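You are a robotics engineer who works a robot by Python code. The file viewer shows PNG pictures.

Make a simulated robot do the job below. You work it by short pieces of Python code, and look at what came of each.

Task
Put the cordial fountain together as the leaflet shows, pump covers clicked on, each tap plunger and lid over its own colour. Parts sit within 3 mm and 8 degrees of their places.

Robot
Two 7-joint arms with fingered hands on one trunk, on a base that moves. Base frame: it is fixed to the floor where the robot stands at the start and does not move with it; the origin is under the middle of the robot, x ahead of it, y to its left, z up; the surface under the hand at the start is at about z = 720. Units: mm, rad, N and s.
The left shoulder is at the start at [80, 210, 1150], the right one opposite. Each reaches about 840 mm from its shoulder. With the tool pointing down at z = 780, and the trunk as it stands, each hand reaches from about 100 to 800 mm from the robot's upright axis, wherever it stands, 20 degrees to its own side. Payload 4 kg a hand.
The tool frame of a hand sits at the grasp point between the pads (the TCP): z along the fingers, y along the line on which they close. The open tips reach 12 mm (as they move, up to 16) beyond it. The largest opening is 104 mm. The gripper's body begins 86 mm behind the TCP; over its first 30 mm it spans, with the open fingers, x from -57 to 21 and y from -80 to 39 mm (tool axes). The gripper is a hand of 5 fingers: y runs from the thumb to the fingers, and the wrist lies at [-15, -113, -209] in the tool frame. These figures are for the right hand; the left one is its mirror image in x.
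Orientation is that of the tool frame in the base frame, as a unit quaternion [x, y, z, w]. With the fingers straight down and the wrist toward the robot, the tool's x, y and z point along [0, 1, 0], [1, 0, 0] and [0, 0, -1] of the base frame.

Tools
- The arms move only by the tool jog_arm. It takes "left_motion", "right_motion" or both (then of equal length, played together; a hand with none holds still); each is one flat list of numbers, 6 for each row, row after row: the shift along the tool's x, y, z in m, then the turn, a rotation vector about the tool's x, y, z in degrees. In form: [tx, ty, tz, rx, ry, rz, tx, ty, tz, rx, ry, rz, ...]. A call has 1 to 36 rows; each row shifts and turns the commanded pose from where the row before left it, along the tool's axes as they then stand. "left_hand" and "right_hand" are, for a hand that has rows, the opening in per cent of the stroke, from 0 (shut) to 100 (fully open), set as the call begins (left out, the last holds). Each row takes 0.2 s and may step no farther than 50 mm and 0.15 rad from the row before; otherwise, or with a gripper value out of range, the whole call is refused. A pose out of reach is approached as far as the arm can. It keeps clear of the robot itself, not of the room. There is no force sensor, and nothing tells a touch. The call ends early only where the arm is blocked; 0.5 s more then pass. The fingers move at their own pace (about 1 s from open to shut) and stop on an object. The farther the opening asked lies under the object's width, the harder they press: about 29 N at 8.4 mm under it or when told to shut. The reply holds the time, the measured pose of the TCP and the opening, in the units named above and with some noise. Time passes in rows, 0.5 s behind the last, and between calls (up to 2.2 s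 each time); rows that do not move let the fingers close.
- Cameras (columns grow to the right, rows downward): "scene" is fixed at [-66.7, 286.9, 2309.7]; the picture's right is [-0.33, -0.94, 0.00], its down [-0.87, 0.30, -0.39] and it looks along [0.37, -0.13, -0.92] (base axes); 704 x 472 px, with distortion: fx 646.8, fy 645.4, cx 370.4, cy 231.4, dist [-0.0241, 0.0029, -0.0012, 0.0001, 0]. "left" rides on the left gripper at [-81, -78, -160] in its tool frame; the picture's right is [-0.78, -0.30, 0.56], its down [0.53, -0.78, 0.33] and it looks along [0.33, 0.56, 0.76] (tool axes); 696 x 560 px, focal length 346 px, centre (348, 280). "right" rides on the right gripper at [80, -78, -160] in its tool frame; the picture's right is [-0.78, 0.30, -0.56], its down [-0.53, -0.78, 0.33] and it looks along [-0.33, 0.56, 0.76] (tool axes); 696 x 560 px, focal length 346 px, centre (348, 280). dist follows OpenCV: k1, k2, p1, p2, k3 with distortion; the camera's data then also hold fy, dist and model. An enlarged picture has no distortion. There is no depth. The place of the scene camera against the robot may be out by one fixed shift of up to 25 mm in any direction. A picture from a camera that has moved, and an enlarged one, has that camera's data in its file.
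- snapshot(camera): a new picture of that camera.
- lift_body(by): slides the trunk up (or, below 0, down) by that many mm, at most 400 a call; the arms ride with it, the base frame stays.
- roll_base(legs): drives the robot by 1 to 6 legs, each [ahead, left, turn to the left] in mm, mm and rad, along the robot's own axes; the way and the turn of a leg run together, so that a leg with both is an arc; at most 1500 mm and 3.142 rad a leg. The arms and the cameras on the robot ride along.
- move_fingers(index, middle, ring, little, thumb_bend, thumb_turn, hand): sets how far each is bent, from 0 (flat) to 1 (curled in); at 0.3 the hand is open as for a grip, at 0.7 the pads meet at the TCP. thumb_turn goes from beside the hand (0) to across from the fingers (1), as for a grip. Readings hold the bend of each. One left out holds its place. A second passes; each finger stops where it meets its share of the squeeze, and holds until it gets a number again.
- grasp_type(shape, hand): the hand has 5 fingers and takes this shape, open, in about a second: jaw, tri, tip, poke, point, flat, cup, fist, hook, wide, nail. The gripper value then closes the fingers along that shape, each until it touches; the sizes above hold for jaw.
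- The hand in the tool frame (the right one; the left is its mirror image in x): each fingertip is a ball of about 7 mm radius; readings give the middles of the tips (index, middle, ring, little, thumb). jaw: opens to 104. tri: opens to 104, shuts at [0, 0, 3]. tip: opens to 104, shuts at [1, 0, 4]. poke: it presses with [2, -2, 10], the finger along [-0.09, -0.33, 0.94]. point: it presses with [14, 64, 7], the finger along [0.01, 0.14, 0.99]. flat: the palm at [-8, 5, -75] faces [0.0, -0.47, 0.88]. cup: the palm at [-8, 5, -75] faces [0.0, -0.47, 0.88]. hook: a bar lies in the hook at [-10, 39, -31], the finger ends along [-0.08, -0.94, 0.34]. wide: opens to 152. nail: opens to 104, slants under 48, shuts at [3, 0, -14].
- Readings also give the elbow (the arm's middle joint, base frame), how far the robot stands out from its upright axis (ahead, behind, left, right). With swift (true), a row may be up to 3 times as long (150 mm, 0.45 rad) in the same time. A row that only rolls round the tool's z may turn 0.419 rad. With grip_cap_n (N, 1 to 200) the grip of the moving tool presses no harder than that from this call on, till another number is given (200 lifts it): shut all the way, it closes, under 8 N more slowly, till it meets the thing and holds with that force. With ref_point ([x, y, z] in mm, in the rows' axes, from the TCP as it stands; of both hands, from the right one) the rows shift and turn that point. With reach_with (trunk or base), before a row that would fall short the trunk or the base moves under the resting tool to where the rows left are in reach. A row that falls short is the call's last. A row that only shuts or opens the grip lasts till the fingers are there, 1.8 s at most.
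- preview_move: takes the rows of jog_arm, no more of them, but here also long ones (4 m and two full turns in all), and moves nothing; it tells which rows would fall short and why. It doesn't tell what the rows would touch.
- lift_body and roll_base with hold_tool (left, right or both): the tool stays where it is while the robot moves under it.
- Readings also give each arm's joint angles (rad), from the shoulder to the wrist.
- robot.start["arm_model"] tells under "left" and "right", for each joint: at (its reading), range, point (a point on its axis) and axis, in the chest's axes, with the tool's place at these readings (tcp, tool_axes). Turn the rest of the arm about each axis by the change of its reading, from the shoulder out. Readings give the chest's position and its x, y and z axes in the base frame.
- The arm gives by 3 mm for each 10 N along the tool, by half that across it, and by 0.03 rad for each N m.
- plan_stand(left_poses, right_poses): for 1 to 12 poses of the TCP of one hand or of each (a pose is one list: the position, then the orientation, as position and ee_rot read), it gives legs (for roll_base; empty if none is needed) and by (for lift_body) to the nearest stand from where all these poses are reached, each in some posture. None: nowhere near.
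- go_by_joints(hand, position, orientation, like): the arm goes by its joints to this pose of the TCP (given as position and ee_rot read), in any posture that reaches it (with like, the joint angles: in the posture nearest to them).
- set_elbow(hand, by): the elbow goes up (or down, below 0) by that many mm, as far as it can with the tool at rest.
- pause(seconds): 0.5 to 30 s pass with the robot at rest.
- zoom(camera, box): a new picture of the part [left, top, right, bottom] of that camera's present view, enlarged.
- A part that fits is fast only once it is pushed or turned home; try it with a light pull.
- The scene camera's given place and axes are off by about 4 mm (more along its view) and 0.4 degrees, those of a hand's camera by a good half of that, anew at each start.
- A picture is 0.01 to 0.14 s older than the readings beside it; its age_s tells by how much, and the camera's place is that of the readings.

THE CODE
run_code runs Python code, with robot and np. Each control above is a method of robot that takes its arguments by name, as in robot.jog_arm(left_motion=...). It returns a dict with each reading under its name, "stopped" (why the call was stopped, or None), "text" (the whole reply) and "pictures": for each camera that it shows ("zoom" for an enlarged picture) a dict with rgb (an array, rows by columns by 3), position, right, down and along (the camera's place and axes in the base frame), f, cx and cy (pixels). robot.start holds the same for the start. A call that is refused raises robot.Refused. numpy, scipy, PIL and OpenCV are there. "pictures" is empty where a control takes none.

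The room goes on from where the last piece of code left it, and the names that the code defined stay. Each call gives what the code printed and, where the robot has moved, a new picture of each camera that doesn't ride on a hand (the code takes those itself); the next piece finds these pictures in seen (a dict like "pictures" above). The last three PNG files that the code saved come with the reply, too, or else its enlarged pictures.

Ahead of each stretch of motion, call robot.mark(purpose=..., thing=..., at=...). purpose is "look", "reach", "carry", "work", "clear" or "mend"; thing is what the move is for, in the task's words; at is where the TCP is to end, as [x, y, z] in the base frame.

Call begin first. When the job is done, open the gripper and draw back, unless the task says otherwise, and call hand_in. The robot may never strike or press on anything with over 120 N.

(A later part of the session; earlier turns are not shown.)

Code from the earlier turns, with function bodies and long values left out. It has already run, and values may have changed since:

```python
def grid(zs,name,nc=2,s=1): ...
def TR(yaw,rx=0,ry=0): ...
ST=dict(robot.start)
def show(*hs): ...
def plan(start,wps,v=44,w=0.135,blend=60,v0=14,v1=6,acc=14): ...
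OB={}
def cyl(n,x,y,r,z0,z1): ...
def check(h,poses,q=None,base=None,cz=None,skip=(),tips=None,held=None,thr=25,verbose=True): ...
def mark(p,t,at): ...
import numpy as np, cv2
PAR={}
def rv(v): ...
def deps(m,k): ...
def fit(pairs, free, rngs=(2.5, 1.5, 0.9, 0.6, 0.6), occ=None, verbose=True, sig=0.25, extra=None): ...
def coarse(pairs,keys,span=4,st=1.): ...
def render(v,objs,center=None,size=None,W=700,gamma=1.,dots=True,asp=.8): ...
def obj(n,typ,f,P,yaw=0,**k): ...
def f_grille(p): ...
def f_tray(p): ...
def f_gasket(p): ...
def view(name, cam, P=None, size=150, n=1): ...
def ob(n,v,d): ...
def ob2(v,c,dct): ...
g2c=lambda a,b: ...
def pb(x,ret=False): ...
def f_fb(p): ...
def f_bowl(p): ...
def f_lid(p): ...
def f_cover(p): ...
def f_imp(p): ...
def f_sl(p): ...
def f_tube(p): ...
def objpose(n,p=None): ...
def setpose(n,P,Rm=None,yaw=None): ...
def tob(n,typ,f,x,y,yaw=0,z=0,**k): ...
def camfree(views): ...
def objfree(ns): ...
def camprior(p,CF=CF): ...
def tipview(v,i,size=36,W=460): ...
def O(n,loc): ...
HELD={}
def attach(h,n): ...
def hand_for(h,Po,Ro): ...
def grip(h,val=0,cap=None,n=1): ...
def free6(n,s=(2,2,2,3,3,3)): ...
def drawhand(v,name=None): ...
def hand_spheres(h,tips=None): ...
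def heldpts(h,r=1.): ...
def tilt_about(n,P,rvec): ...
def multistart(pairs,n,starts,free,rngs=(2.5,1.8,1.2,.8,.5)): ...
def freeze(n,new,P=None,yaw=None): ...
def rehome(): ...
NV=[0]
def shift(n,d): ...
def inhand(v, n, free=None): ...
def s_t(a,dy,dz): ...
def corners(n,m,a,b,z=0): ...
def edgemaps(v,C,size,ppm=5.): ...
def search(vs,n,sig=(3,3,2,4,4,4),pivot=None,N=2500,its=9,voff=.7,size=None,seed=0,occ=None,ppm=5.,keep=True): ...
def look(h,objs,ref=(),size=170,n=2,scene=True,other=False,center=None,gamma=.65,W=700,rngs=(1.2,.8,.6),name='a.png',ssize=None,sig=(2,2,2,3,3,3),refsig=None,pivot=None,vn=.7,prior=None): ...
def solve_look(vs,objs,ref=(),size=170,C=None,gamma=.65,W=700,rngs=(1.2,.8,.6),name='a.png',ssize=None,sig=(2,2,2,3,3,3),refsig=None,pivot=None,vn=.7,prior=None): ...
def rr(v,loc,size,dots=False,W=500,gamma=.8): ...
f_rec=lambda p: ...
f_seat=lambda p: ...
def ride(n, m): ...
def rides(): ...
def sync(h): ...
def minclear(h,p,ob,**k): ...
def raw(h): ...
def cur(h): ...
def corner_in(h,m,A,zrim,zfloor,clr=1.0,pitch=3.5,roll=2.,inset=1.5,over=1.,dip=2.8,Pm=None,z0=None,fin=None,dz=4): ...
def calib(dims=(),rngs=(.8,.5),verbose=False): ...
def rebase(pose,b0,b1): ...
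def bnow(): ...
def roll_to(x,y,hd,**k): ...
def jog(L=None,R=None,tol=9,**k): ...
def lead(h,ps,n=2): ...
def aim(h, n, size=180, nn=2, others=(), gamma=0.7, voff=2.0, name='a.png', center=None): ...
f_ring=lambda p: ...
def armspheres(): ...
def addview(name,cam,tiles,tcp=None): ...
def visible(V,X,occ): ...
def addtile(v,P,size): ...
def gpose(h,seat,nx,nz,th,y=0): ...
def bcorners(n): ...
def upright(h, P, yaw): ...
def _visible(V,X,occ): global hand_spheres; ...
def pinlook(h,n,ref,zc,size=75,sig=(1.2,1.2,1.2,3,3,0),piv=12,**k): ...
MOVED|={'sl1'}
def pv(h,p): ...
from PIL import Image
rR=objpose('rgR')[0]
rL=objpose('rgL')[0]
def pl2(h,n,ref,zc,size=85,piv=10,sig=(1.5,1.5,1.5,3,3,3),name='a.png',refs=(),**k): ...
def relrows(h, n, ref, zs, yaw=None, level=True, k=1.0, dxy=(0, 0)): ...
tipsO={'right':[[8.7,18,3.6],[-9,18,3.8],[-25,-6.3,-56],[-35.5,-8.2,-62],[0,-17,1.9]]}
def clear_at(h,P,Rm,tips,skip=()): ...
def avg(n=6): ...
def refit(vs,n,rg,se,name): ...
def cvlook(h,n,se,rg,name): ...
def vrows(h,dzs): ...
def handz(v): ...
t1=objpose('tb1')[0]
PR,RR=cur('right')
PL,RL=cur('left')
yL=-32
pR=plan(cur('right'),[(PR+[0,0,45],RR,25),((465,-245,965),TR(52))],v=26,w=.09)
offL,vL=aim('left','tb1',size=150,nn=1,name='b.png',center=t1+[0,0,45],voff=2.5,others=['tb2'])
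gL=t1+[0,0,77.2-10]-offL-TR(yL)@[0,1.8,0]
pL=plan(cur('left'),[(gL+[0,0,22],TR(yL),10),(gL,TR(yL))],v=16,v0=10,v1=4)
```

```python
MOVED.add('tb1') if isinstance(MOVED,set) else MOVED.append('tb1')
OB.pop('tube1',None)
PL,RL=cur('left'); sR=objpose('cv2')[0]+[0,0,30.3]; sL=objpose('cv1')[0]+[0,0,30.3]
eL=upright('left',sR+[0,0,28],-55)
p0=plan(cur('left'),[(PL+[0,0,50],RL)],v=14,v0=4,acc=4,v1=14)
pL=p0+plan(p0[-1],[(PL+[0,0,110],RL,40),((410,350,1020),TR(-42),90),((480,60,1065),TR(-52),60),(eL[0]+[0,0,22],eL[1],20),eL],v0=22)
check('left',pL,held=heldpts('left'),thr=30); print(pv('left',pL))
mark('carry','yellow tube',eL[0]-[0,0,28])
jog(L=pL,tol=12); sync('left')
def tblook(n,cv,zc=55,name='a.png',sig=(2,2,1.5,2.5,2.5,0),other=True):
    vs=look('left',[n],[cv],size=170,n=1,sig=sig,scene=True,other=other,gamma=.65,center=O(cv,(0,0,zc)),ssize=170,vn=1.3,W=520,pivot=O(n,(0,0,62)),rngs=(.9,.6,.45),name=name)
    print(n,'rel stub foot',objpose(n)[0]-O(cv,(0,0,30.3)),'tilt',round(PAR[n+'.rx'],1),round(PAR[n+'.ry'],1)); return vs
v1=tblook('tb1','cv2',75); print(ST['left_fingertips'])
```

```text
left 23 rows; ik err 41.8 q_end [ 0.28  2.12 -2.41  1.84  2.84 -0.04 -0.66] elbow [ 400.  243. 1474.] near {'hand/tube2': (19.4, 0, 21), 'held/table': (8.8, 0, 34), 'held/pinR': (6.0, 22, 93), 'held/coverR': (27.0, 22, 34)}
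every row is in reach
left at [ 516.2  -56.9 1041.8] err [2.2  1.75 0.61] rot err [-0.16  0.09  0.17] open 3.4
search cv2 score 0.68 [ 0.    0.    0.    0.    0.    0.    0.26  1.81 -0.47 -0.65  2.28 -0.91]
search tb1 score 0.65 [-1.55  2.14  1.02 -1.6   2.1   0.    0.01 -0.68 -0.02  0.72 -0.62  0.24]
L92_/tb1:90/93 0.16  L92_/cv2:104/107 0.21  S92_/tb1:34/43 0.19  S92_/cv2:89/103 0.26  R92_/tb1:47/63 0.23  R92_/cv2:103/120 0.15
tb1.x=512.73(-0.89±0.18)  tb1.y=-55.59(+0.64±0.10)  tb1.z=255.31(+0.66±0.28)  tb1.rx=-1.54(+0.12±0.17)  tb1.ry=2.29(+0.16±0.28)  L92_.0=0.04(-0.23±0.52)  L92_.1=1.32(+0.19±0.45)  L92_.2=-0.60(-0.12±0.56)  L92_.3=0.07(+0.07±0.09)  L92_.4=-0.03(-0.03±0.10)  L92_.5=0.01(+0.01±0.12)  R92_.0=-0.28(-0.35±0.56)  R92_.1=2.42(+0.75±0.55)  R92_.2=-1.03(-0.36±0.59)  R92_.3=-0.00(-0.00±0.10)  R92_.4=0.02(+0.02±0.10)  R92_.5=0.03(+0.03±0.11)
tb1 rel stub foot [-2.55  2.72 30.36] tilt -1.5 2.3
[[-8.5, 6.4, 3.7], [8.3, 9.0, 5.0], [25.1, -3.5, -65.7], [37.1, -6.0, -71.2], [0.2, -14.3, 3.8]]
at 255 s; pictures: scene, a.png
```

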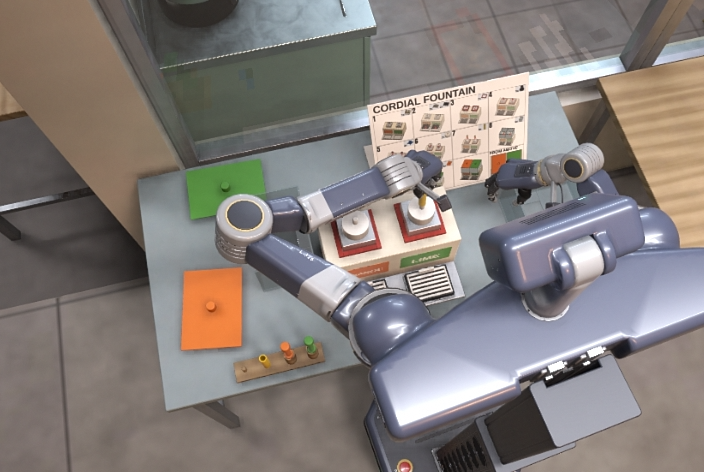

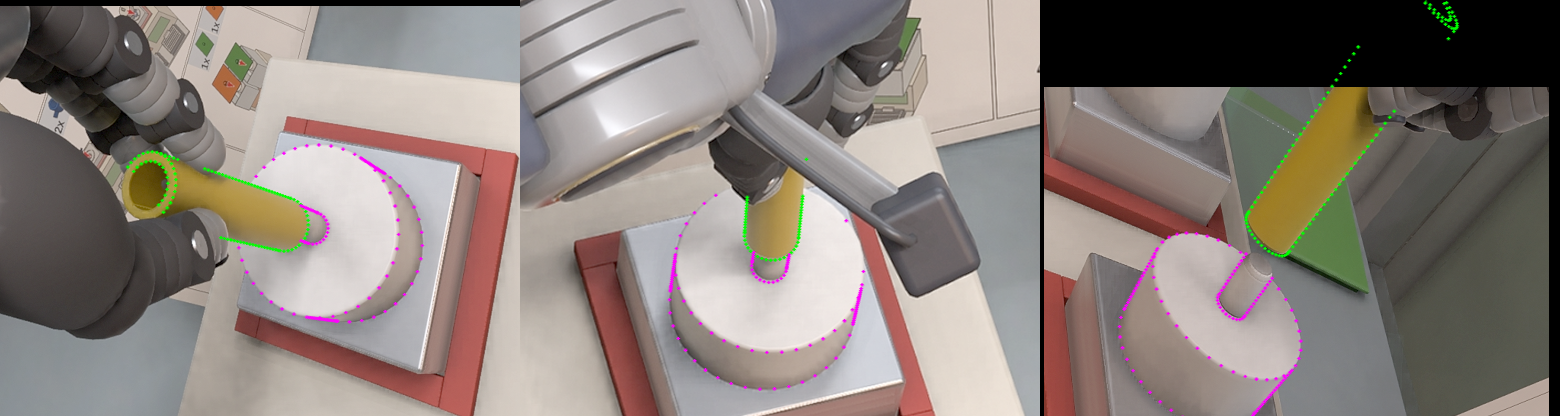

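```python
def tbrows(n,cv,zs,**k): return relrows('left',n,cv,[30.3+z for z in zs],**k)
jog(L=tbrows('tb1','cv2',(28.5,26.5,25.5))); sync('left')
def tblook2(n,cv,zc=56,name='a.png',sig=(1.2,1.2,1.2,1.5,1.5,0),other=True,size=110):
    NV[0]+=1; k=NV[0]; C=O(cv,(0,0,zc)); vs=[]
    for cam in('left','scene')+(('right',) if other else ()):
        v=f'{cam[0].upper()}{k}_'; view(v,cam,C,size,1); vs.append(v)
        if cam=='left': addtile(v,O(n,(0,0,70)),60)
    solve_look(vs,[n],[cv],size,C,.65,520,(.9,.6,.45),name,size,sig,None,O(n,(0,0,62)),1.2,None)
    print(n,'rel stub foot',objpose(n)[0]-O(cv,(0,0,30.3)),'tilt',round(PAR[n+'.rx'],1),round(PAR[n+'.ry'],1)); return vs
v1=tblook2('tb1','cv2')
grid([render(v,['tb1','cv2'],W=520,gamma=.65,center=O('cv2',(0,0,50)),size=45) for v in v1]+[render(v,[],W=520,gamma=.65,center=O('cv2',(0,0,50)),size=45) for v in v1],'b.png',nc=3)
```

```text
left at [ 515.3  -60.8 1037.6] err [-0.76  0.63  0.63] rot err [-0.01  0.21  0.1 ] open 3.5
search cv2 score 0.60 [ 0.    0.    0.    0.    0.    0.    0.32  2.85 -0.86 -1.11  1.72 -0.44]
search tb1 score 0.64 [ 0.52 -0.75  0.27 -0.49 -0.21  0.    0.14 -0.3   0.37  0.22 -0.51 -0.13]
L93_/tb1:90/94 0.13  L93_/cv2:102/108 0.17  S93_/tb1:37/40 0.15  S93_/cv2:83/102 0.21  R93_/tb1:55/57 0.19  R93_/cv2:83/97 0.17
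tb1.x=514.67(-0.51±0.14)  tb1.y=-58.55(+0.41±0.10)  tb1.z=251.48(+0.12±0.25)  tb1.rx=-0.13(+0.36±0.17)  tb1.ry=-0.07(+0.07±0.24)  L93_.0=0.02(-0.44±0.51)  L93_.1=2.63(+0.08±0.44)  L93_.2=0.08(+0.57±0.52)  L93_.3=0.05(+0.05±0.09)  L93_.4=0.01(+0.01±0.10)  L93_.5=0.00(+0.00±0.12)  R93_.0=-0.95(-0.07±0.60)  R93_.1=1.83(+0.61±0.60)  R93_.2=-0.70(-0.13±0.64)  R93_.3=-0.01(-0.01±0.10)  R93_.4=-0.02(-0.02±0.10)  R93_.5=0.02(+0.02±0.11)
tb1 rel stub foot [-0.61 -0.24 26.53] tilt -0.1 -0.1
at 256 s; pictures: scene, a.png, b.png
```

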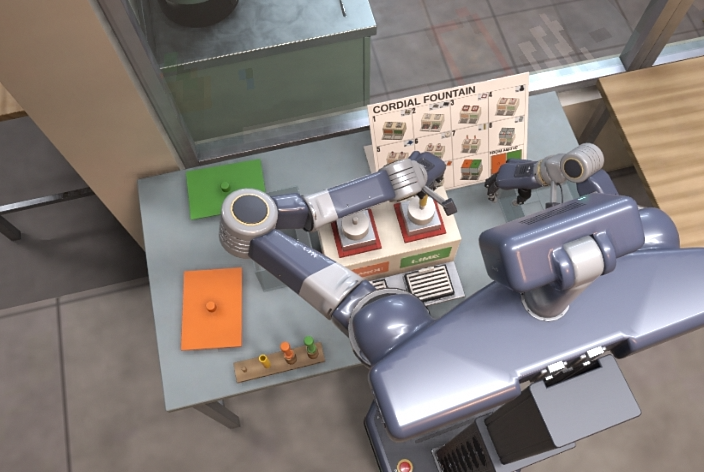

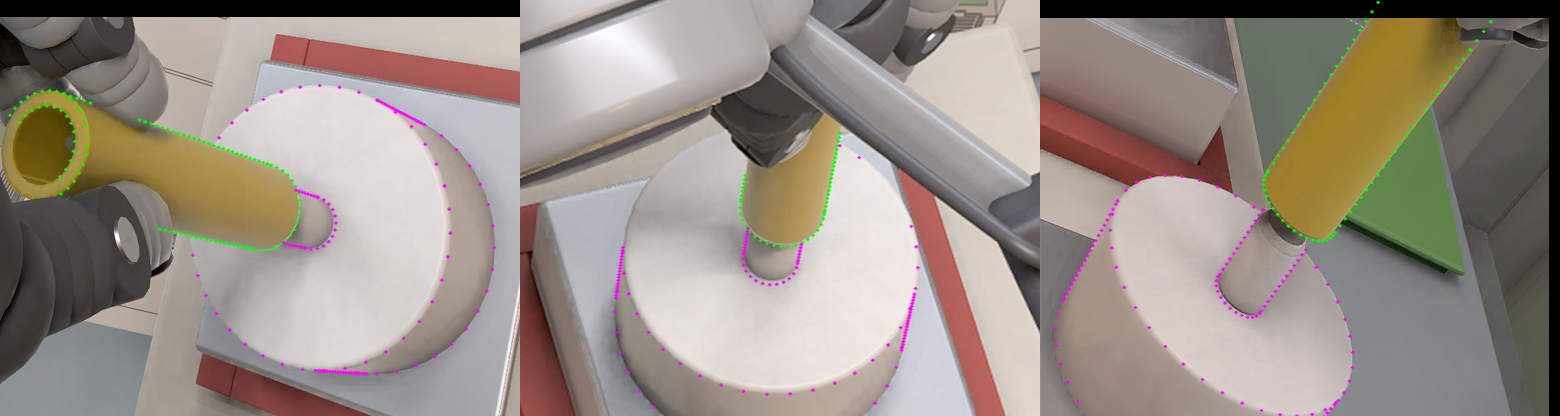

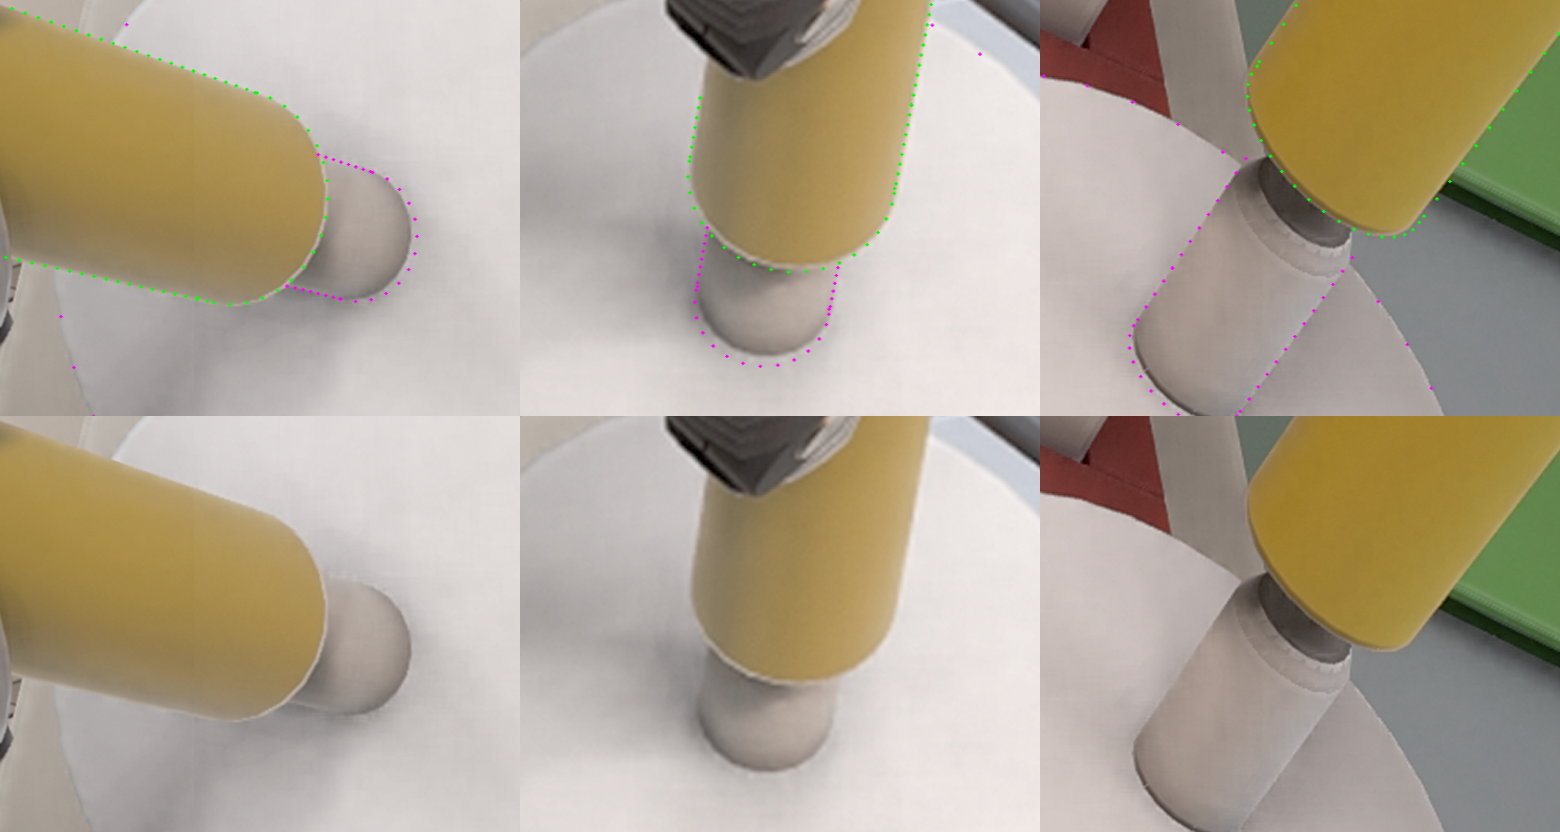

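```python
jog(L=tbrows('tb1','cv2',(24.5,22.5,20.5,18,15,12),dxy=(.15,0))); sync('left')
v1=tblook2('tb1','cv2',zc=50,sig=(1.2,1.2,3,1.5,1.5,0)); print(ST['left_fingertips'])
```

```text
left at [ 515.7  -59.7 1021.9] err [-0.44  1.01 -1.17] rot err [-0.13 -0.07 -0.  ] open 3.9
search cv2 score 0.63 [ 0.    0.    0.    0.    0.    0.    0.63  1.13  0.65 -1.25  1.61 -0.24]
search tb1 score 0.64 [ 1.29 -0.55  0.58 -0.52  0.11  0.    0.2  -0.26  0.14  0.1  -0.13 -0.28]
L94_/tb1:88/90 0.12  L94_/cv2:88/95 0.18  S94_/tb1:35/38 0.17  S94_/cv2:62/74 0.23  R94_/tb1:55/63 0.19  R94_/cv2:79/89 0.17
tb1.x=515.96(-0.17±0.14)  tb1.y=-58.30(+0.17±0.10)  tb1.z=236.45(+0.08±0.25)  tb1.rx=-0.51(+0.06±0.17)  tb1.ry=0.25(+0.12±0.23)  L94_.0=0.76(-0.07±0.51)  L94_.1=0.91(+0.04±0.46)  L94_.2=0.96(+0.17±0.55)  L94_.3=0.04(+0.04±0.10)  L94_.4=0.01(+0.01±0.10)  L94_.5=-0.00(-0.00±0.12)  R94_.0=-0.98(+0.17±0.59)  R94_.1=2.04(+0.56±0.60)  R94_.2=-0.78(-0.25±0.63)  R94_.3=-0.02(-0.02±0.10)  R94_.4=-0.04(-0.04±0.10)  R94_.5=0.01(+0.01±0.11)
tb1 rel stub foot [ 0.68  0.01 11.5 ] tilt -0.5 0.2
[[-8.5, 6.4, 3.7], [8.8, 8.4, 4.8], [25.1, -3.5, -65.7], [37.1, -6.0, -71.2], [0.2, -14.3, 3.8]]
at 258 s; pictures: scene, a.png
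```

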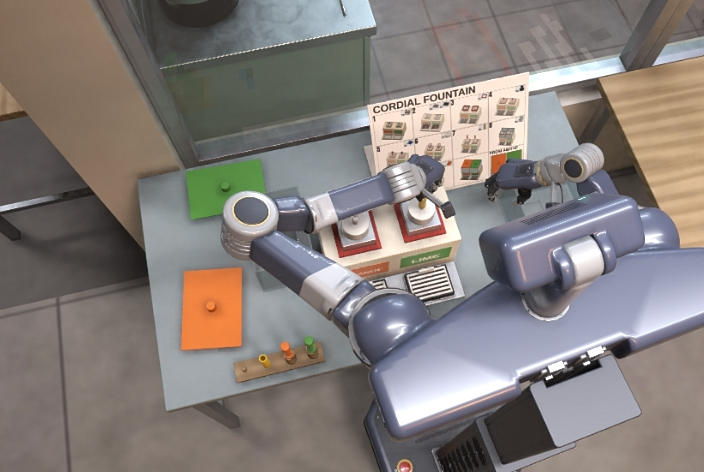

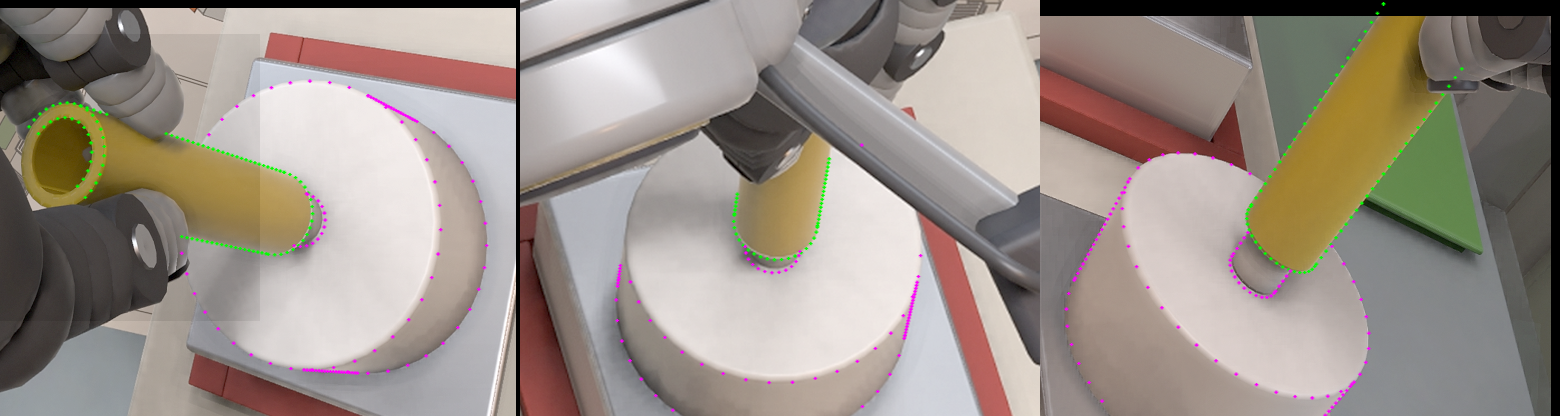

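```python
jog(L=tbrows('tb1','cv2',(8,4.5,2,0,-1),k=.7)); sync('left')
mark('clear','yellow tube',cur('left')[0]+[0,0,45])
grip('left',34); del HELD['left']
setpose('tb1',O('cv2',(0,0,31.2)),yaw=0)
v1=tblook2('tb1','cv2',zc=50,sig=(.8,.8,1.5,1.5,1.5,0)); show('left')
cyl('tubeR',rR[0],rR[1],9,944,1022)
```

```text
left at [ 515.6  -62.1 1011.1] err [ 0.67 -1.8   1.72] rot err [-0.51  0.25 -0.  ] open 4.2
left open 35.2 tips [[-9.1, 24.9, 4.1], [9.0, 25.6, 3.4], [25.0, -6.0, -56.0], [37.5, -8.2, -63.2], [-0.4, -26.1, 3.2]] at [ 516.1  -61.6 1010.3]
search cv2 score 0.66 [ 0.    0.    0.    0.    0.    0.    0.15  1.41 -0.63 -0.6   2.33 -0.69]
search tb1 score 0.66 [ 0.73 -0.49  0.05 -0.05 -0.29  0.   -0.54 -0.13 -0.11  0.52 -0.22 -0.04]
L95_/tb1:104/114 0.13  L95_/cv2:75/78 0.11  S95_/tb1:29/30 0.21  S95_/cv2:45/53 0.25  R95_/tb1:79/79 0.13  R95_/cv2:67/68 0.18
tb1.x=515.79(-0.52±0.13)  tb1.y=-58.54(+0.32±0.10)  tb1.z=226.26(+0.36±0.24)  tb1.rx=0.04(+0.09±0.16)  tb1.ry=0.02(+0.31±0.20)  L95_.0=0.00(+0.39±0.48)  L95_.1=1.33(+0.04±0.45)  L95_.2=-1.01(-0.27±0.48)  L95_.3=0.01(+0.01±0.10)  L95_.4=-0.06(-0.06±0.10)  L95_.5=0.00(+0.00±0.12)  R95_.0=-0.14(-0.05±0.58)  R95_.1=2.49(+0.38±0.57)  R95_.2=-0.79(-0.06±0.61)  R95_.3=0.02(+0.02±0.10)  R95_.4=0.05(+0.05±0.10)  R95_.5=0.01(+0.01±0.11)
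tb1 rel stub foot [ 0.51 -0.23  1.31] tilt 0.0 0.0
left [ 516.1  -61.6 1010.3] ypr [-54.85   0.72   2.95] open 35.2 tri elbow [424.3, 316.8, 1308.0] q [0.473, 1.567, -1.902, 1.857, 1.026, -0.731, 0.675]
t 260.5 base [88.8, -50.6, 0.007] chest z 1306.6
at 260 s; pictures: scene, a.png
```

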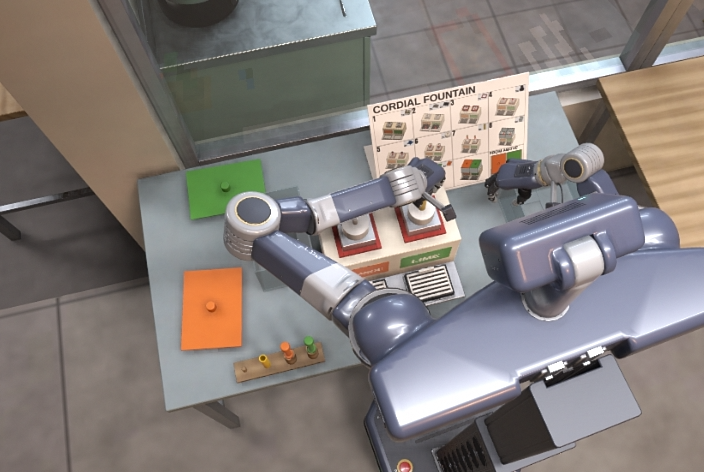

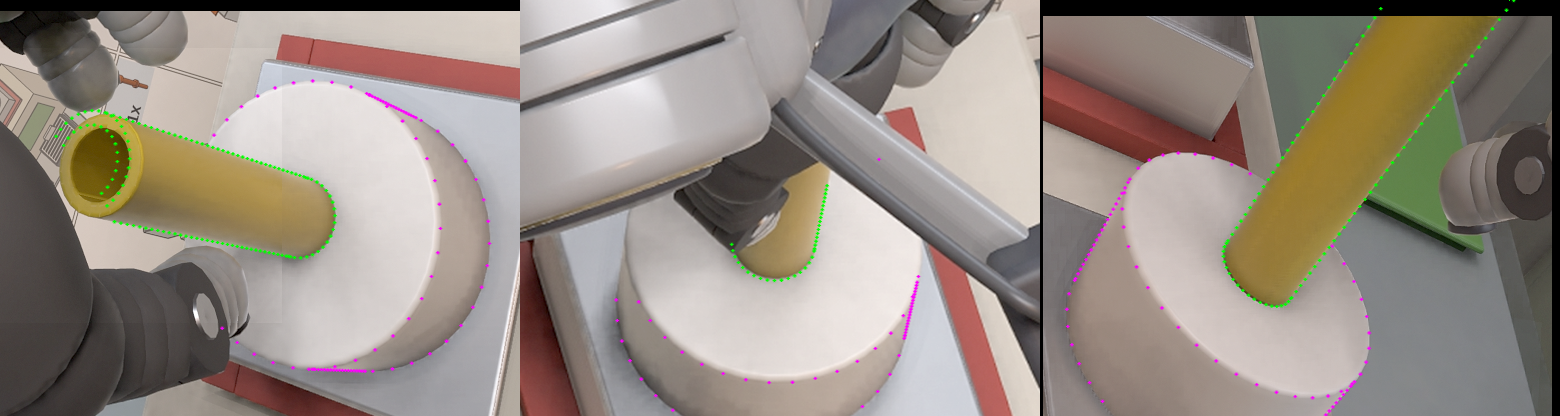

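```python
PAR['TB.h']=74.5
fit([(v1[0],'tb1')],{'TB.h':2.},rngs=(1.5,1,.6))
PAR['tb2.z']=6+77.22-PAR['TB.h']; t2=objpose('tb2')[0]; print(t2)
PL,RL=cur('left')
for yaw in(-45,-32,-20,-5):
    pL=plan(cur('left'),[(PL+[0,0,42],RL,20),((455,150,1050),TR((yaw-55)/2),100),(t2+[0,0,215],TR(yaw),60),(t2+[0,0,PAR['TB.h']-10],TR(yaw))])
    check('left',pL,tips=np.array(ST['left_fingertips']),skip=('tube2',),thr=35); print(pv('left',pL))
```

```text
L95_/tb1:115/115 0.10
TB.h=73.95(-0.55±0.19)
[332.15 399.07 728.31]
left 19 rows; ik err 0.1 q_end [ 1.77  1.32 -2.51  1.27  2.69 -0.66 -2.1 ] elbow [  94.  446. 1247.] near {'hand/tubeR': (6.4, 0, 51), 'hand/plO': (10.9, 18, 17)}
every row is in reach
left 19 rows; ik err 5.3 q_end [ 1.83  1.33 -2.53  1.35  2.77 -0.49 -2.03] elbow [  76.  441. 1249.] near {'hand/tubeR': (6.4, 0, 51), 'hand/plO': (18.9, 18, 16)}
every row is in reach
left 19 rows; ik err 20.7 q_end [ 1.82  1.33 -2.55  1.4   2.83 -0.34 -1.89] elbow [  80.  442. 1251.] near {'hand/tubeR': (6.4, 0, 51), 'hand/plO': (21.8, 18, 16)}
every row is in reach
left 19 rows; ik err 35.8 q_end [ 1.85  1.34 -2.55  1.51 -0.    0.08  1.14] elbow [  73.  441. 1254.] near {'hand/tubeR': (6.4, 0, 51), 'hand/plO': (25.6, 18, 16)}
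every row is in reach
at 260 s; pictures: scene
```

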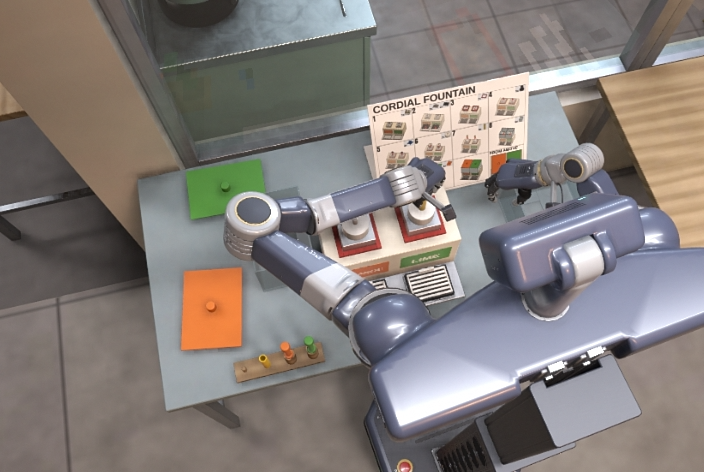

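```python
PAR['tb2.z']=6+77.22-PAR['TB.h']; t2=objpose('tb2')[0]
yL=-30
pL=plan(cur('left'),[(PL+[0,0,42],RL,20),((455,150,1050),TR(-45),100),(t2+[0,5,215],TR(yL),60),(t2+[0,2,PAR['TB.h']+34],TR(yL))])
mark('reach','yellow tube',t2+[0,0,64])
jog(L=pL,tol=12)
offL,vL=aim('left','tb2',size=150,nn=1,name='b.png',center=t2+[0,0,45],voff=2.5)
print(offL); show('left')
view('Lp2_','left',[325,313,795],200,2)
for i in range(6): PAR[f'Lp2_.{i}']=PAR[f'{vL}.{i}']
```

```text
left at [333.4 400.4 835.7] err [ 1.25 -0.67 -0.56] rot err [ 0.11 -0.2   0.1 ] open 35.3
search tb2 score 0.84 [-0.23 -0.56  0.03  0.    0.    0.  ]
L96_/tb2:137/137 0.14
L96_.0=0.31(+0.09±0.51)  L96_.1=0.58(+0.01±0.36)  L96_.2=-0.24(-0.22±0.63)  L96_.3=0.00(+0.00±0.08)  L96_.4=-0.02(-0.02±0.09)  L96_.5=-0.00(-0.00±0.10)
[ 0.31  0.58 -0.24]
left [333.4 400.4 835.7] ypr [-29.96  -0.04   0.07] open 35.3 tri elbow [158.2, 182.3, 1004.1] q [1.597, 0.134, -0.307, 1.504, 0.681, -1.766, -1.733]
t 266.6 base [88.8, -50.6, 0.007] chest z 1305.5
at 267 s; pictures: scene, b.png
```

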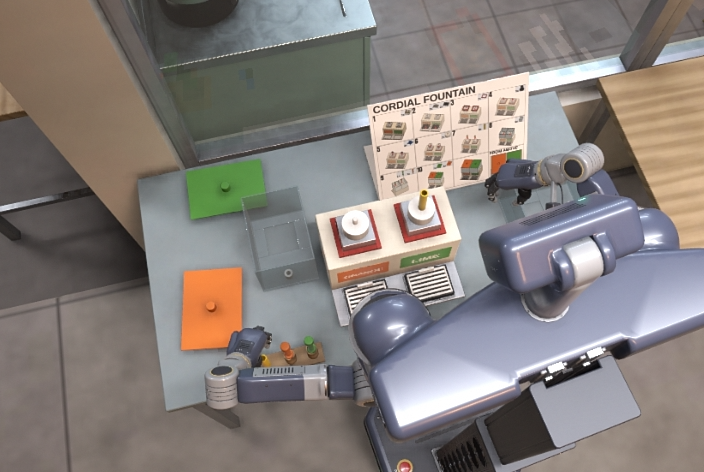

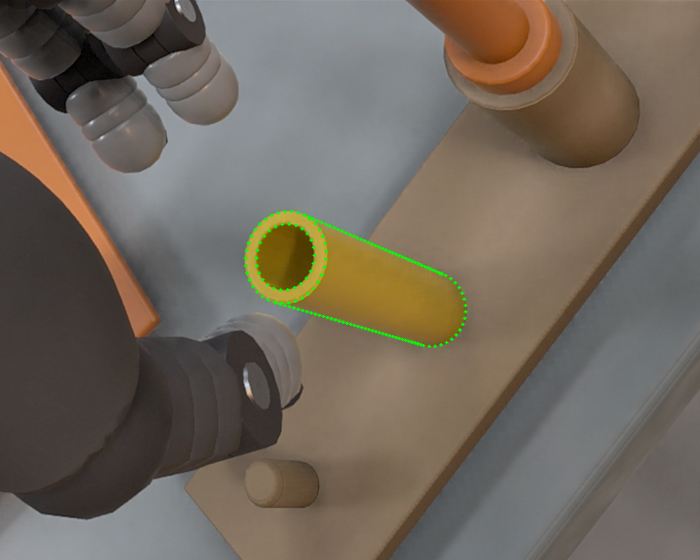

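```python
gL=t2+[0,0,PAR['TB.h']-10]-offL-TR(yL)@[0,1.0,0]
pL=plan(cur('left'),[(gL+[0,0,22],TR(yL),10),(gL,TR(yL))],v=16,v0=10,v1=4)
check('left',pL,skip=('tube2',),thr=35)
jog(L=pL)
grip('left',0,cap=8)
vs=look('left',['tb2'],size=130,n=1,scene=True,sig=(1,1,.7,2,2,0),name='b.png',center=t2+[0,0,45],ssize=130,pivot=t2+[0,0,20])
attach('left','tb2'); print(HELD['left'][1],HELD['left'][2][:,2])
MOVED.add('tb2') if isinstance(MOVED,set) else MOVED.append('tb2')
OB.pop('tube2',None)
PL,RL=cur('left')
for yaw in(-92,-75):
    eL=upright('left',sL+[0,0,29],yaw)
    p0=plan(cur('left'),[(PL+[0,0,32],RL)],v=14,v0=4,acc=4,v1=14)
    pL=p0+plan(p0[-1],[(PL+[5,5,110],RL,40),((440,350,990),TR(-55),80),((510,170,1060),TR(yaw+5),50),(eL[0]+[0,0,20],eL[1],20),eL],v0=22)
    check('left',pL,held=heldpts('left'),thr=40); print(pv('left',pL))
```

```text
left 4 rows; ik err 0.0 q_end [ 1.6   0.12 -0.31  1.38  0.66 -1.66 -1.82] elbow [ 159.  179. 1004.] near {'hand/plO': (19.0, 3, 16)}
left at [330.3 398.7 792.3] err [-0.68 -0.29 -0.2 ] rot err [ 0.04 -0.07  0.04] open 35.3
left open 7.6 tips [[-9.2, 6.2, 3.9], [9.9, 10.9, 4.2], [25.3, -7.4, -56.3], [35.7, -7.8, -62.2], [-1.1, -16.1, 3.4]] at [330.2 398.5 792.6]
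search tb2 score 0.77 [-0.6   0.82  0.25 -1.73 -0.34  0.    0.51 -0.57 -0.05]
L97_/tb2:82/83 0.11  S97_/tb2:20/22 0.06
tb2.x=331.66(-0.02±0.25)  tb2.y=399.26(-0.03±0.15)  tb2.z=9.58(+0.05±0.65)  tb2.rx=-1.77(-0.04±0.18)  tb2.ry=-0.43(-0.09±0.30)  L97_.0=0.55(+0.04±0.49)  L97_.1=-0.55(+0.02±0.44)  L97_.2=-0.09(-0.05±0.64)  L97_.3=0.00(+0.00±0.10)  L97_.4=-0.00(-0.00±0.10)  L97_.5=0.00(+0.00±0.12)
[ 1.36  0.92 63.98] [ 0.02 -0.02 -1.  ]
left 19 rows; ik err 0.1 q_end [ 0.71  0.79 -0.86  1.63  1.28 -1.81 -1.03] elbow [ 309.  307. 1084.] near {'hand/plO': (18.0, 0, 17), 'held/table': (12.3, 0, 30), 'held/plO': (35.5, 3, 41), 'held/pinL': (6.6, 18, 80), 'held/coverL': (27.6, 18, 30)}
every row is in reach
left 19 rows; ik err 0.1 q_end [ 0.74  0.69 -0.83  1.76  1.11 -1.75 -0.78] elbow [ 288.  295. 1065.] near {'hand/plO': (18.0, 0, 17), 'held/table': (12.3, 0, 30), 'held/plO': (35.5, 3, 41), 'held/pinL': (6.6, 18, 79), 'held/coverL': (27.6, 18, 30)}
every row is in reach
at 269 s; pictures: scene, b.png
```

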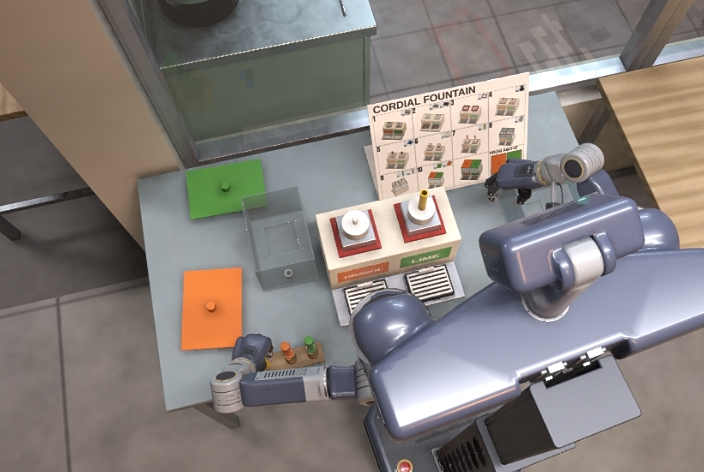

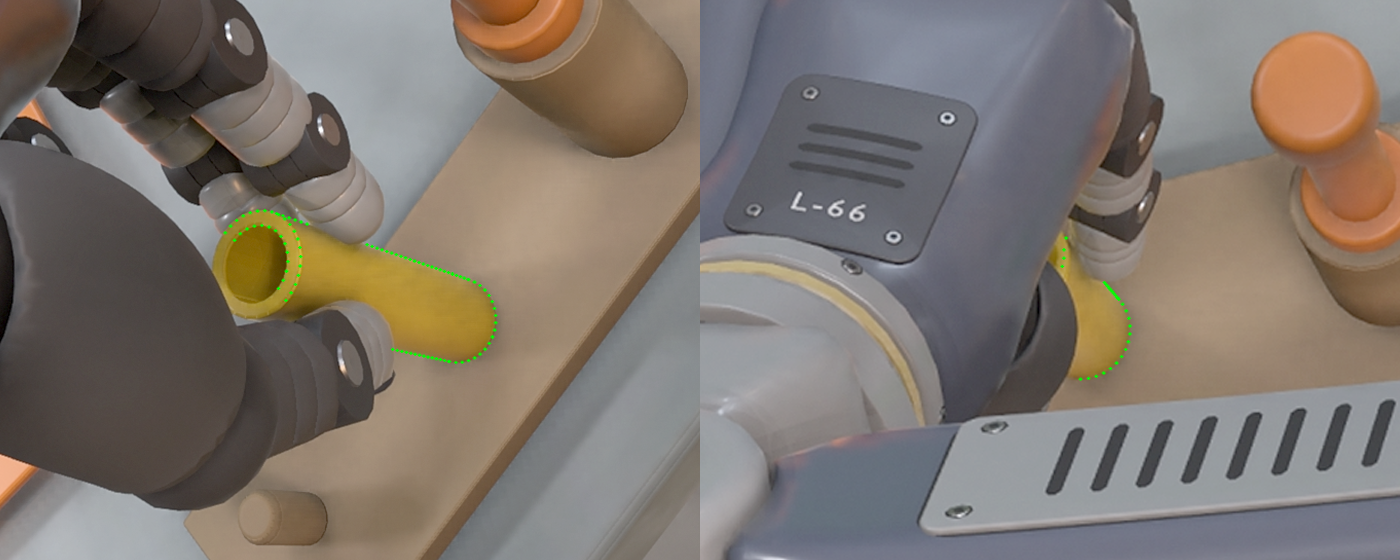

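```python
yaw=-90
eL=upright('left',sL+[0,0,29],yaw)
p0=plan(cur('left'),[(PL+[0,0,32],RL)],v=14,v0=4,acc=4,v1=14)
pL=p0+plan(p0[-1],[(PL+[5,5,110],RL,40),((440,350,990),TR(-55),80),((510,170,1060),TR(yaw+5),50),(eL[0]+[0,0,20],eL[1],20),eL],v0=22)
mark('carry','yellow tube',eL[0]-[0,0,29])
jog(L=pL,tol=12); sync('left')
v1=tblook2('tb2','cv1',sig=(2,2,1.5,2.5,2.5,0),size=125); print(ST['left_fingertips']); show('left')
```

```text
left at [ 526.7  102.  1037. ] err [-0.44  2.4   0.47] rot err [-0.03  0.08 -0.11] open 7.5
numpy/_core/fromnumeric.py:3860: RuntimeWarning: Mean of empty slice.
  return _methods._mean(a, axis=axis, dtype=dtype,
numpy/_core/_methods.py:144: RuntimeWarning: invalid value encountered in scalar divide
  ret = ret.dtype.type(ret / rcount)
Traceback (most recent call last):
  File "code151", line 7, in <module>
    v1=tblook2('tb2','cv1',sig=(2,2,1.5,2.5,2.5,0),size=125); print(ST['left_fingertips']); show('left')
  File "code145", line 6, in tblook2
    v=f'{cam[0].upper()}{k}_'; view(v,cam,C,size,1); vs.append(v)
                               ~~~~^^^^^^^^^^^^^^^^
  File "code17", line 225, in view
    return addview(name,cam,tl)
  File "code65", line 15, in addview
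    V=_addview(name,cam,tiles,tcp); V['arms']=armspheres() if cam=='scene' else None; return V
numpy.linalg.LinAlgError: 0-dimensional array given. Array must be at least two-dimensional
at 274 s; pictures: scene, 1001_zoom.png, 1003_zoom.png, 1004_zoom.png
```

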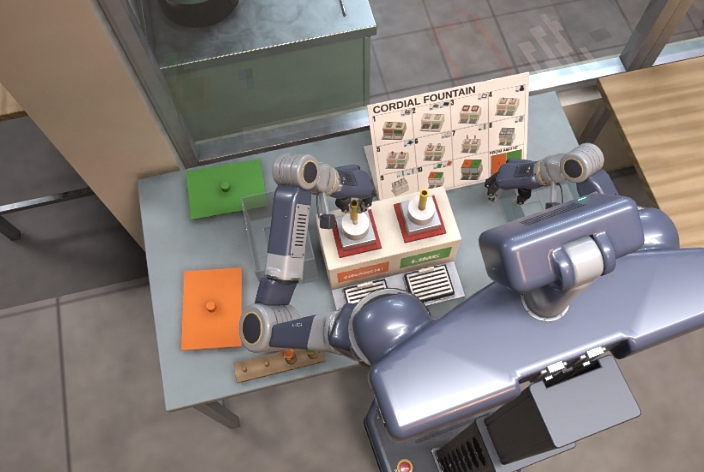

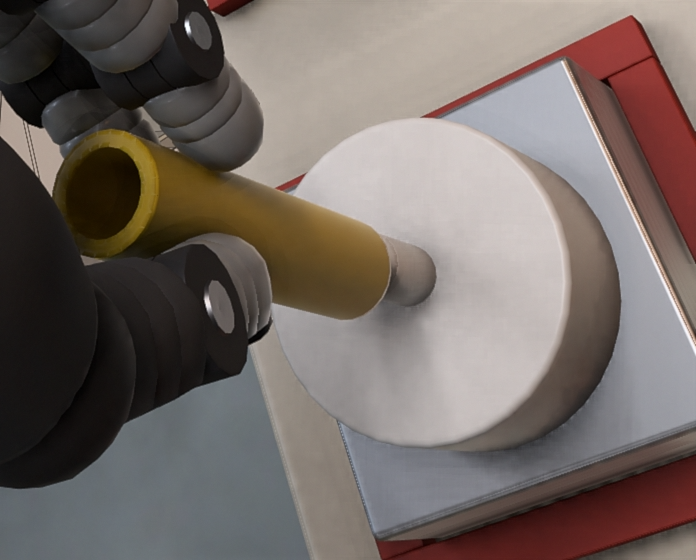

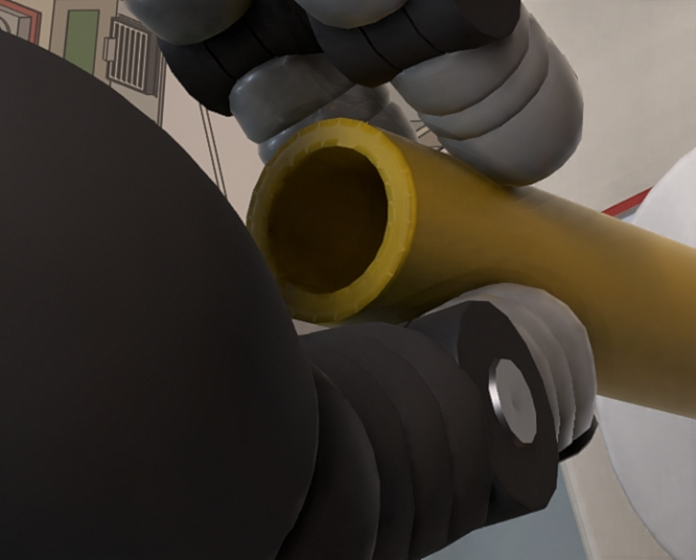

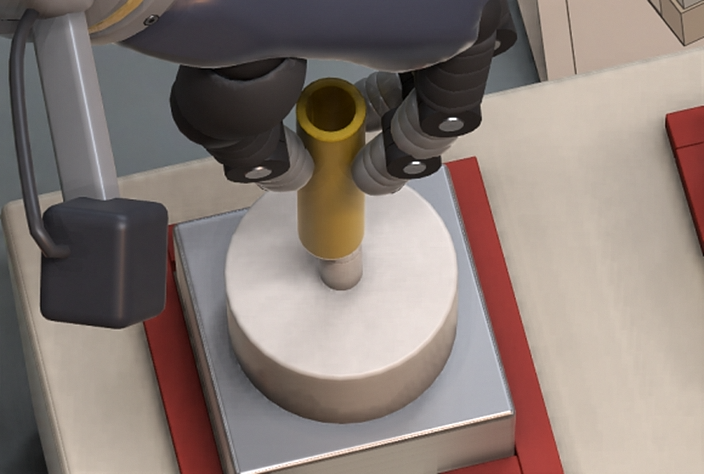

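```python
v1=tblook2('tb2','cv1',sig=(2,2,1.0,2.5,2.5,0),size=125,other=False); print(ST['left_fingertips']); show('left')
grid([render(v,['tb2','cv1'],W=700,gamma=.65,center=O('cv1',(0,0,50)),size=50) for v in v1],'b.png',nc=2)
```

```text
search cv1 score 0.62 [ 0.    0.    0.    0.    0.    0.    1.69  1.84 -0.44]
search tb2 score 0.86 [ 0.65 -0.71  0.15  0.78 -0.58  0.   -0.19  0.48  0.03]
L99_/tb2:81/83 0.08  L99_/cv1:105/113 0.19  S99_/tb2:94/98 0.12  S99_/cv1:86/113 0.27
tb2.x=530.59(-0.21±0.24)  tb2.y=102.61(-0.02±0.14)  tb2.z=254.71(+0.54±0.56)  tb2.rx=0.71(-0.06±0.11)  tb2.ry=-0.53(+0.03±0.14)  L99_.0=1.66(+0.17±0.45)  L99_.1=2.04(-0.27±0.48)  L99_.2=-0.76(-0.35±0.46)  L99_.3=-0.05(-0.05±0.09)  L99_.4=-0.03(-0.03±0.08)  L99_.5=-0.00(-0.00±0.12)
tb2 rel stub foot [ 0.6   2.5  30.16] tilt 0.7 -0.5
[[-9.2, 6.2, 3.9], [9.9, 10.9, 4.2], [24.8, -4.9, -64.6], [37.0, -5.6, -69.1], [-0.3, -15.0, 3.0]]
left [ 526.7  102.  1037. ] ypr [-90.03   1.28   1.31] open 7.5 tri elbow [304.7, 346.7, 1113.9] q [0.845, 0.904, -1.089, 1.651, 1.41, -1.648, -0.969]
t 273.6 base [88.8, -50.6, 0.007] chest z 1306.6
at 274 s; pictures: a.png, b.png
```

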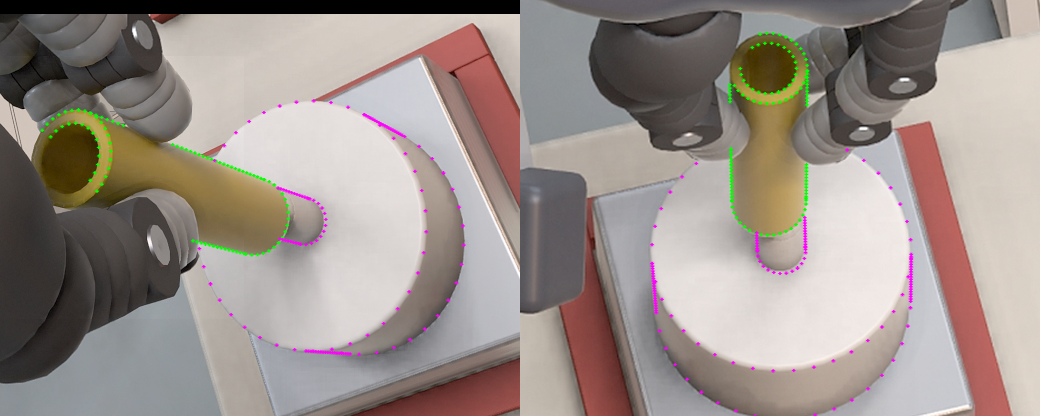

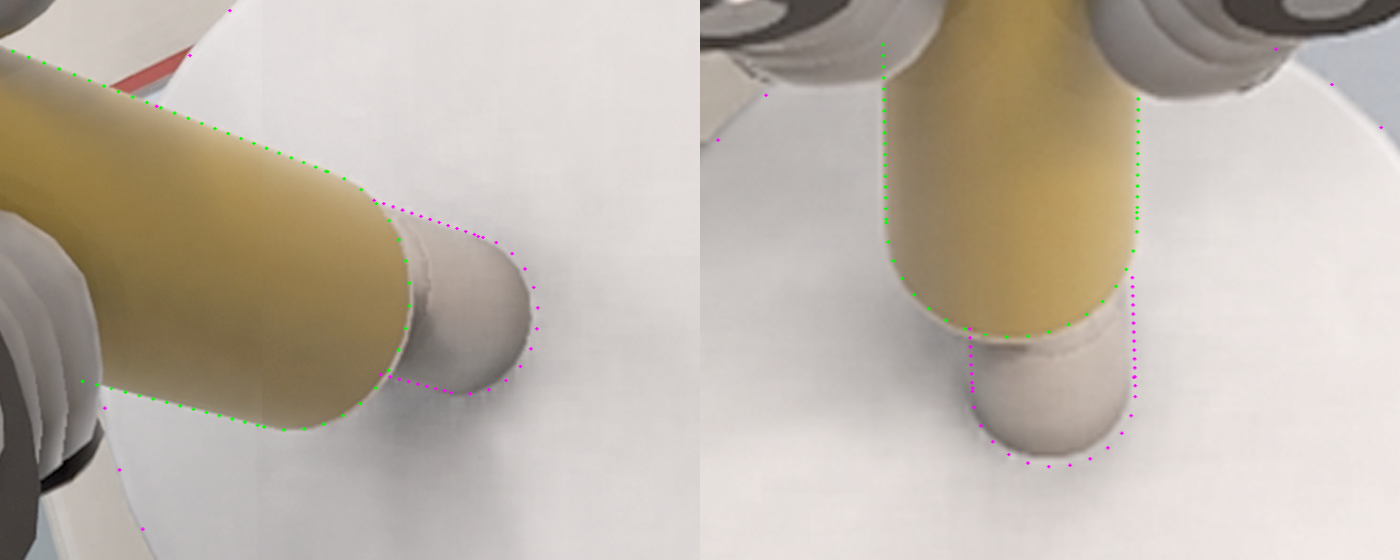

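```python
jog(L=tbrows('tb2','cv1',(28,26,24.5,22.5,20.5,18,15,12),dxy=(.3,0))); sync('left')
v1=tblook2('tb2','cv1',zc=50,sig=(1.2,1.2,2,1.5,1.5,0),size=125,other=False); print(ST['left_fingertips'])
grid([render(v,['tb2','cv1'],W=700,gamma=.65,center=O('cv1',(0,0,42)),size=50) for v in v1],'b.png',nc=2)
```

```text
left at [ 527.   99. 1017.] err [ 0.02 -1.28 -1.87] rot err [ 0.71 -0.53  0.  ] open 7.5
search cv1 score 0.64 [ 0.    0.    0.    0.    0.    0.    1.32  1.59 -1.31]
search tb2 score 0.82 [0.88 0.43 0.68 0.61 0.32 0.   0.42 0.49 0.49]
L100_/tb2:80/81 0.07  L100_/cv1:80/93 0.19  S100_/tb2:91/93 0.17  S100_/cv1:69/91 0.27
tb2.x=530.61(-0.37±0.25)  tb2.y=99.94(+0.02±0.15)  tb2.z=236.20(+0.83±0.61)  tb2.rx=0.53(-0.07±0.12)  tb2.ry=0.20(-0.00±0.15)  L100_.0=1.59(-0.16±0.46)  L100_.1=2.22(+0.14±0.48)  L100_.2=-0.18(+0.64±0.49)  L100_.3=-0.04(-0.04±0.10)  L100_.4=0.05(+0.05±0.09)  L100_.5=0.00(+0.00±0.12)
tb2 rel stub foot [ 0.61 -0.18 11.65] tilt 0.5 0.2
[[-9.2, 6.2, 3.9], [9.9, 10.9, 4.2], [24.8, -4.9, -64.6], [37.0, -5.6, -69.1], [-0.3, -15.0, 3.0]]
at 276 s; pictures: scene, a.png, b.png
```

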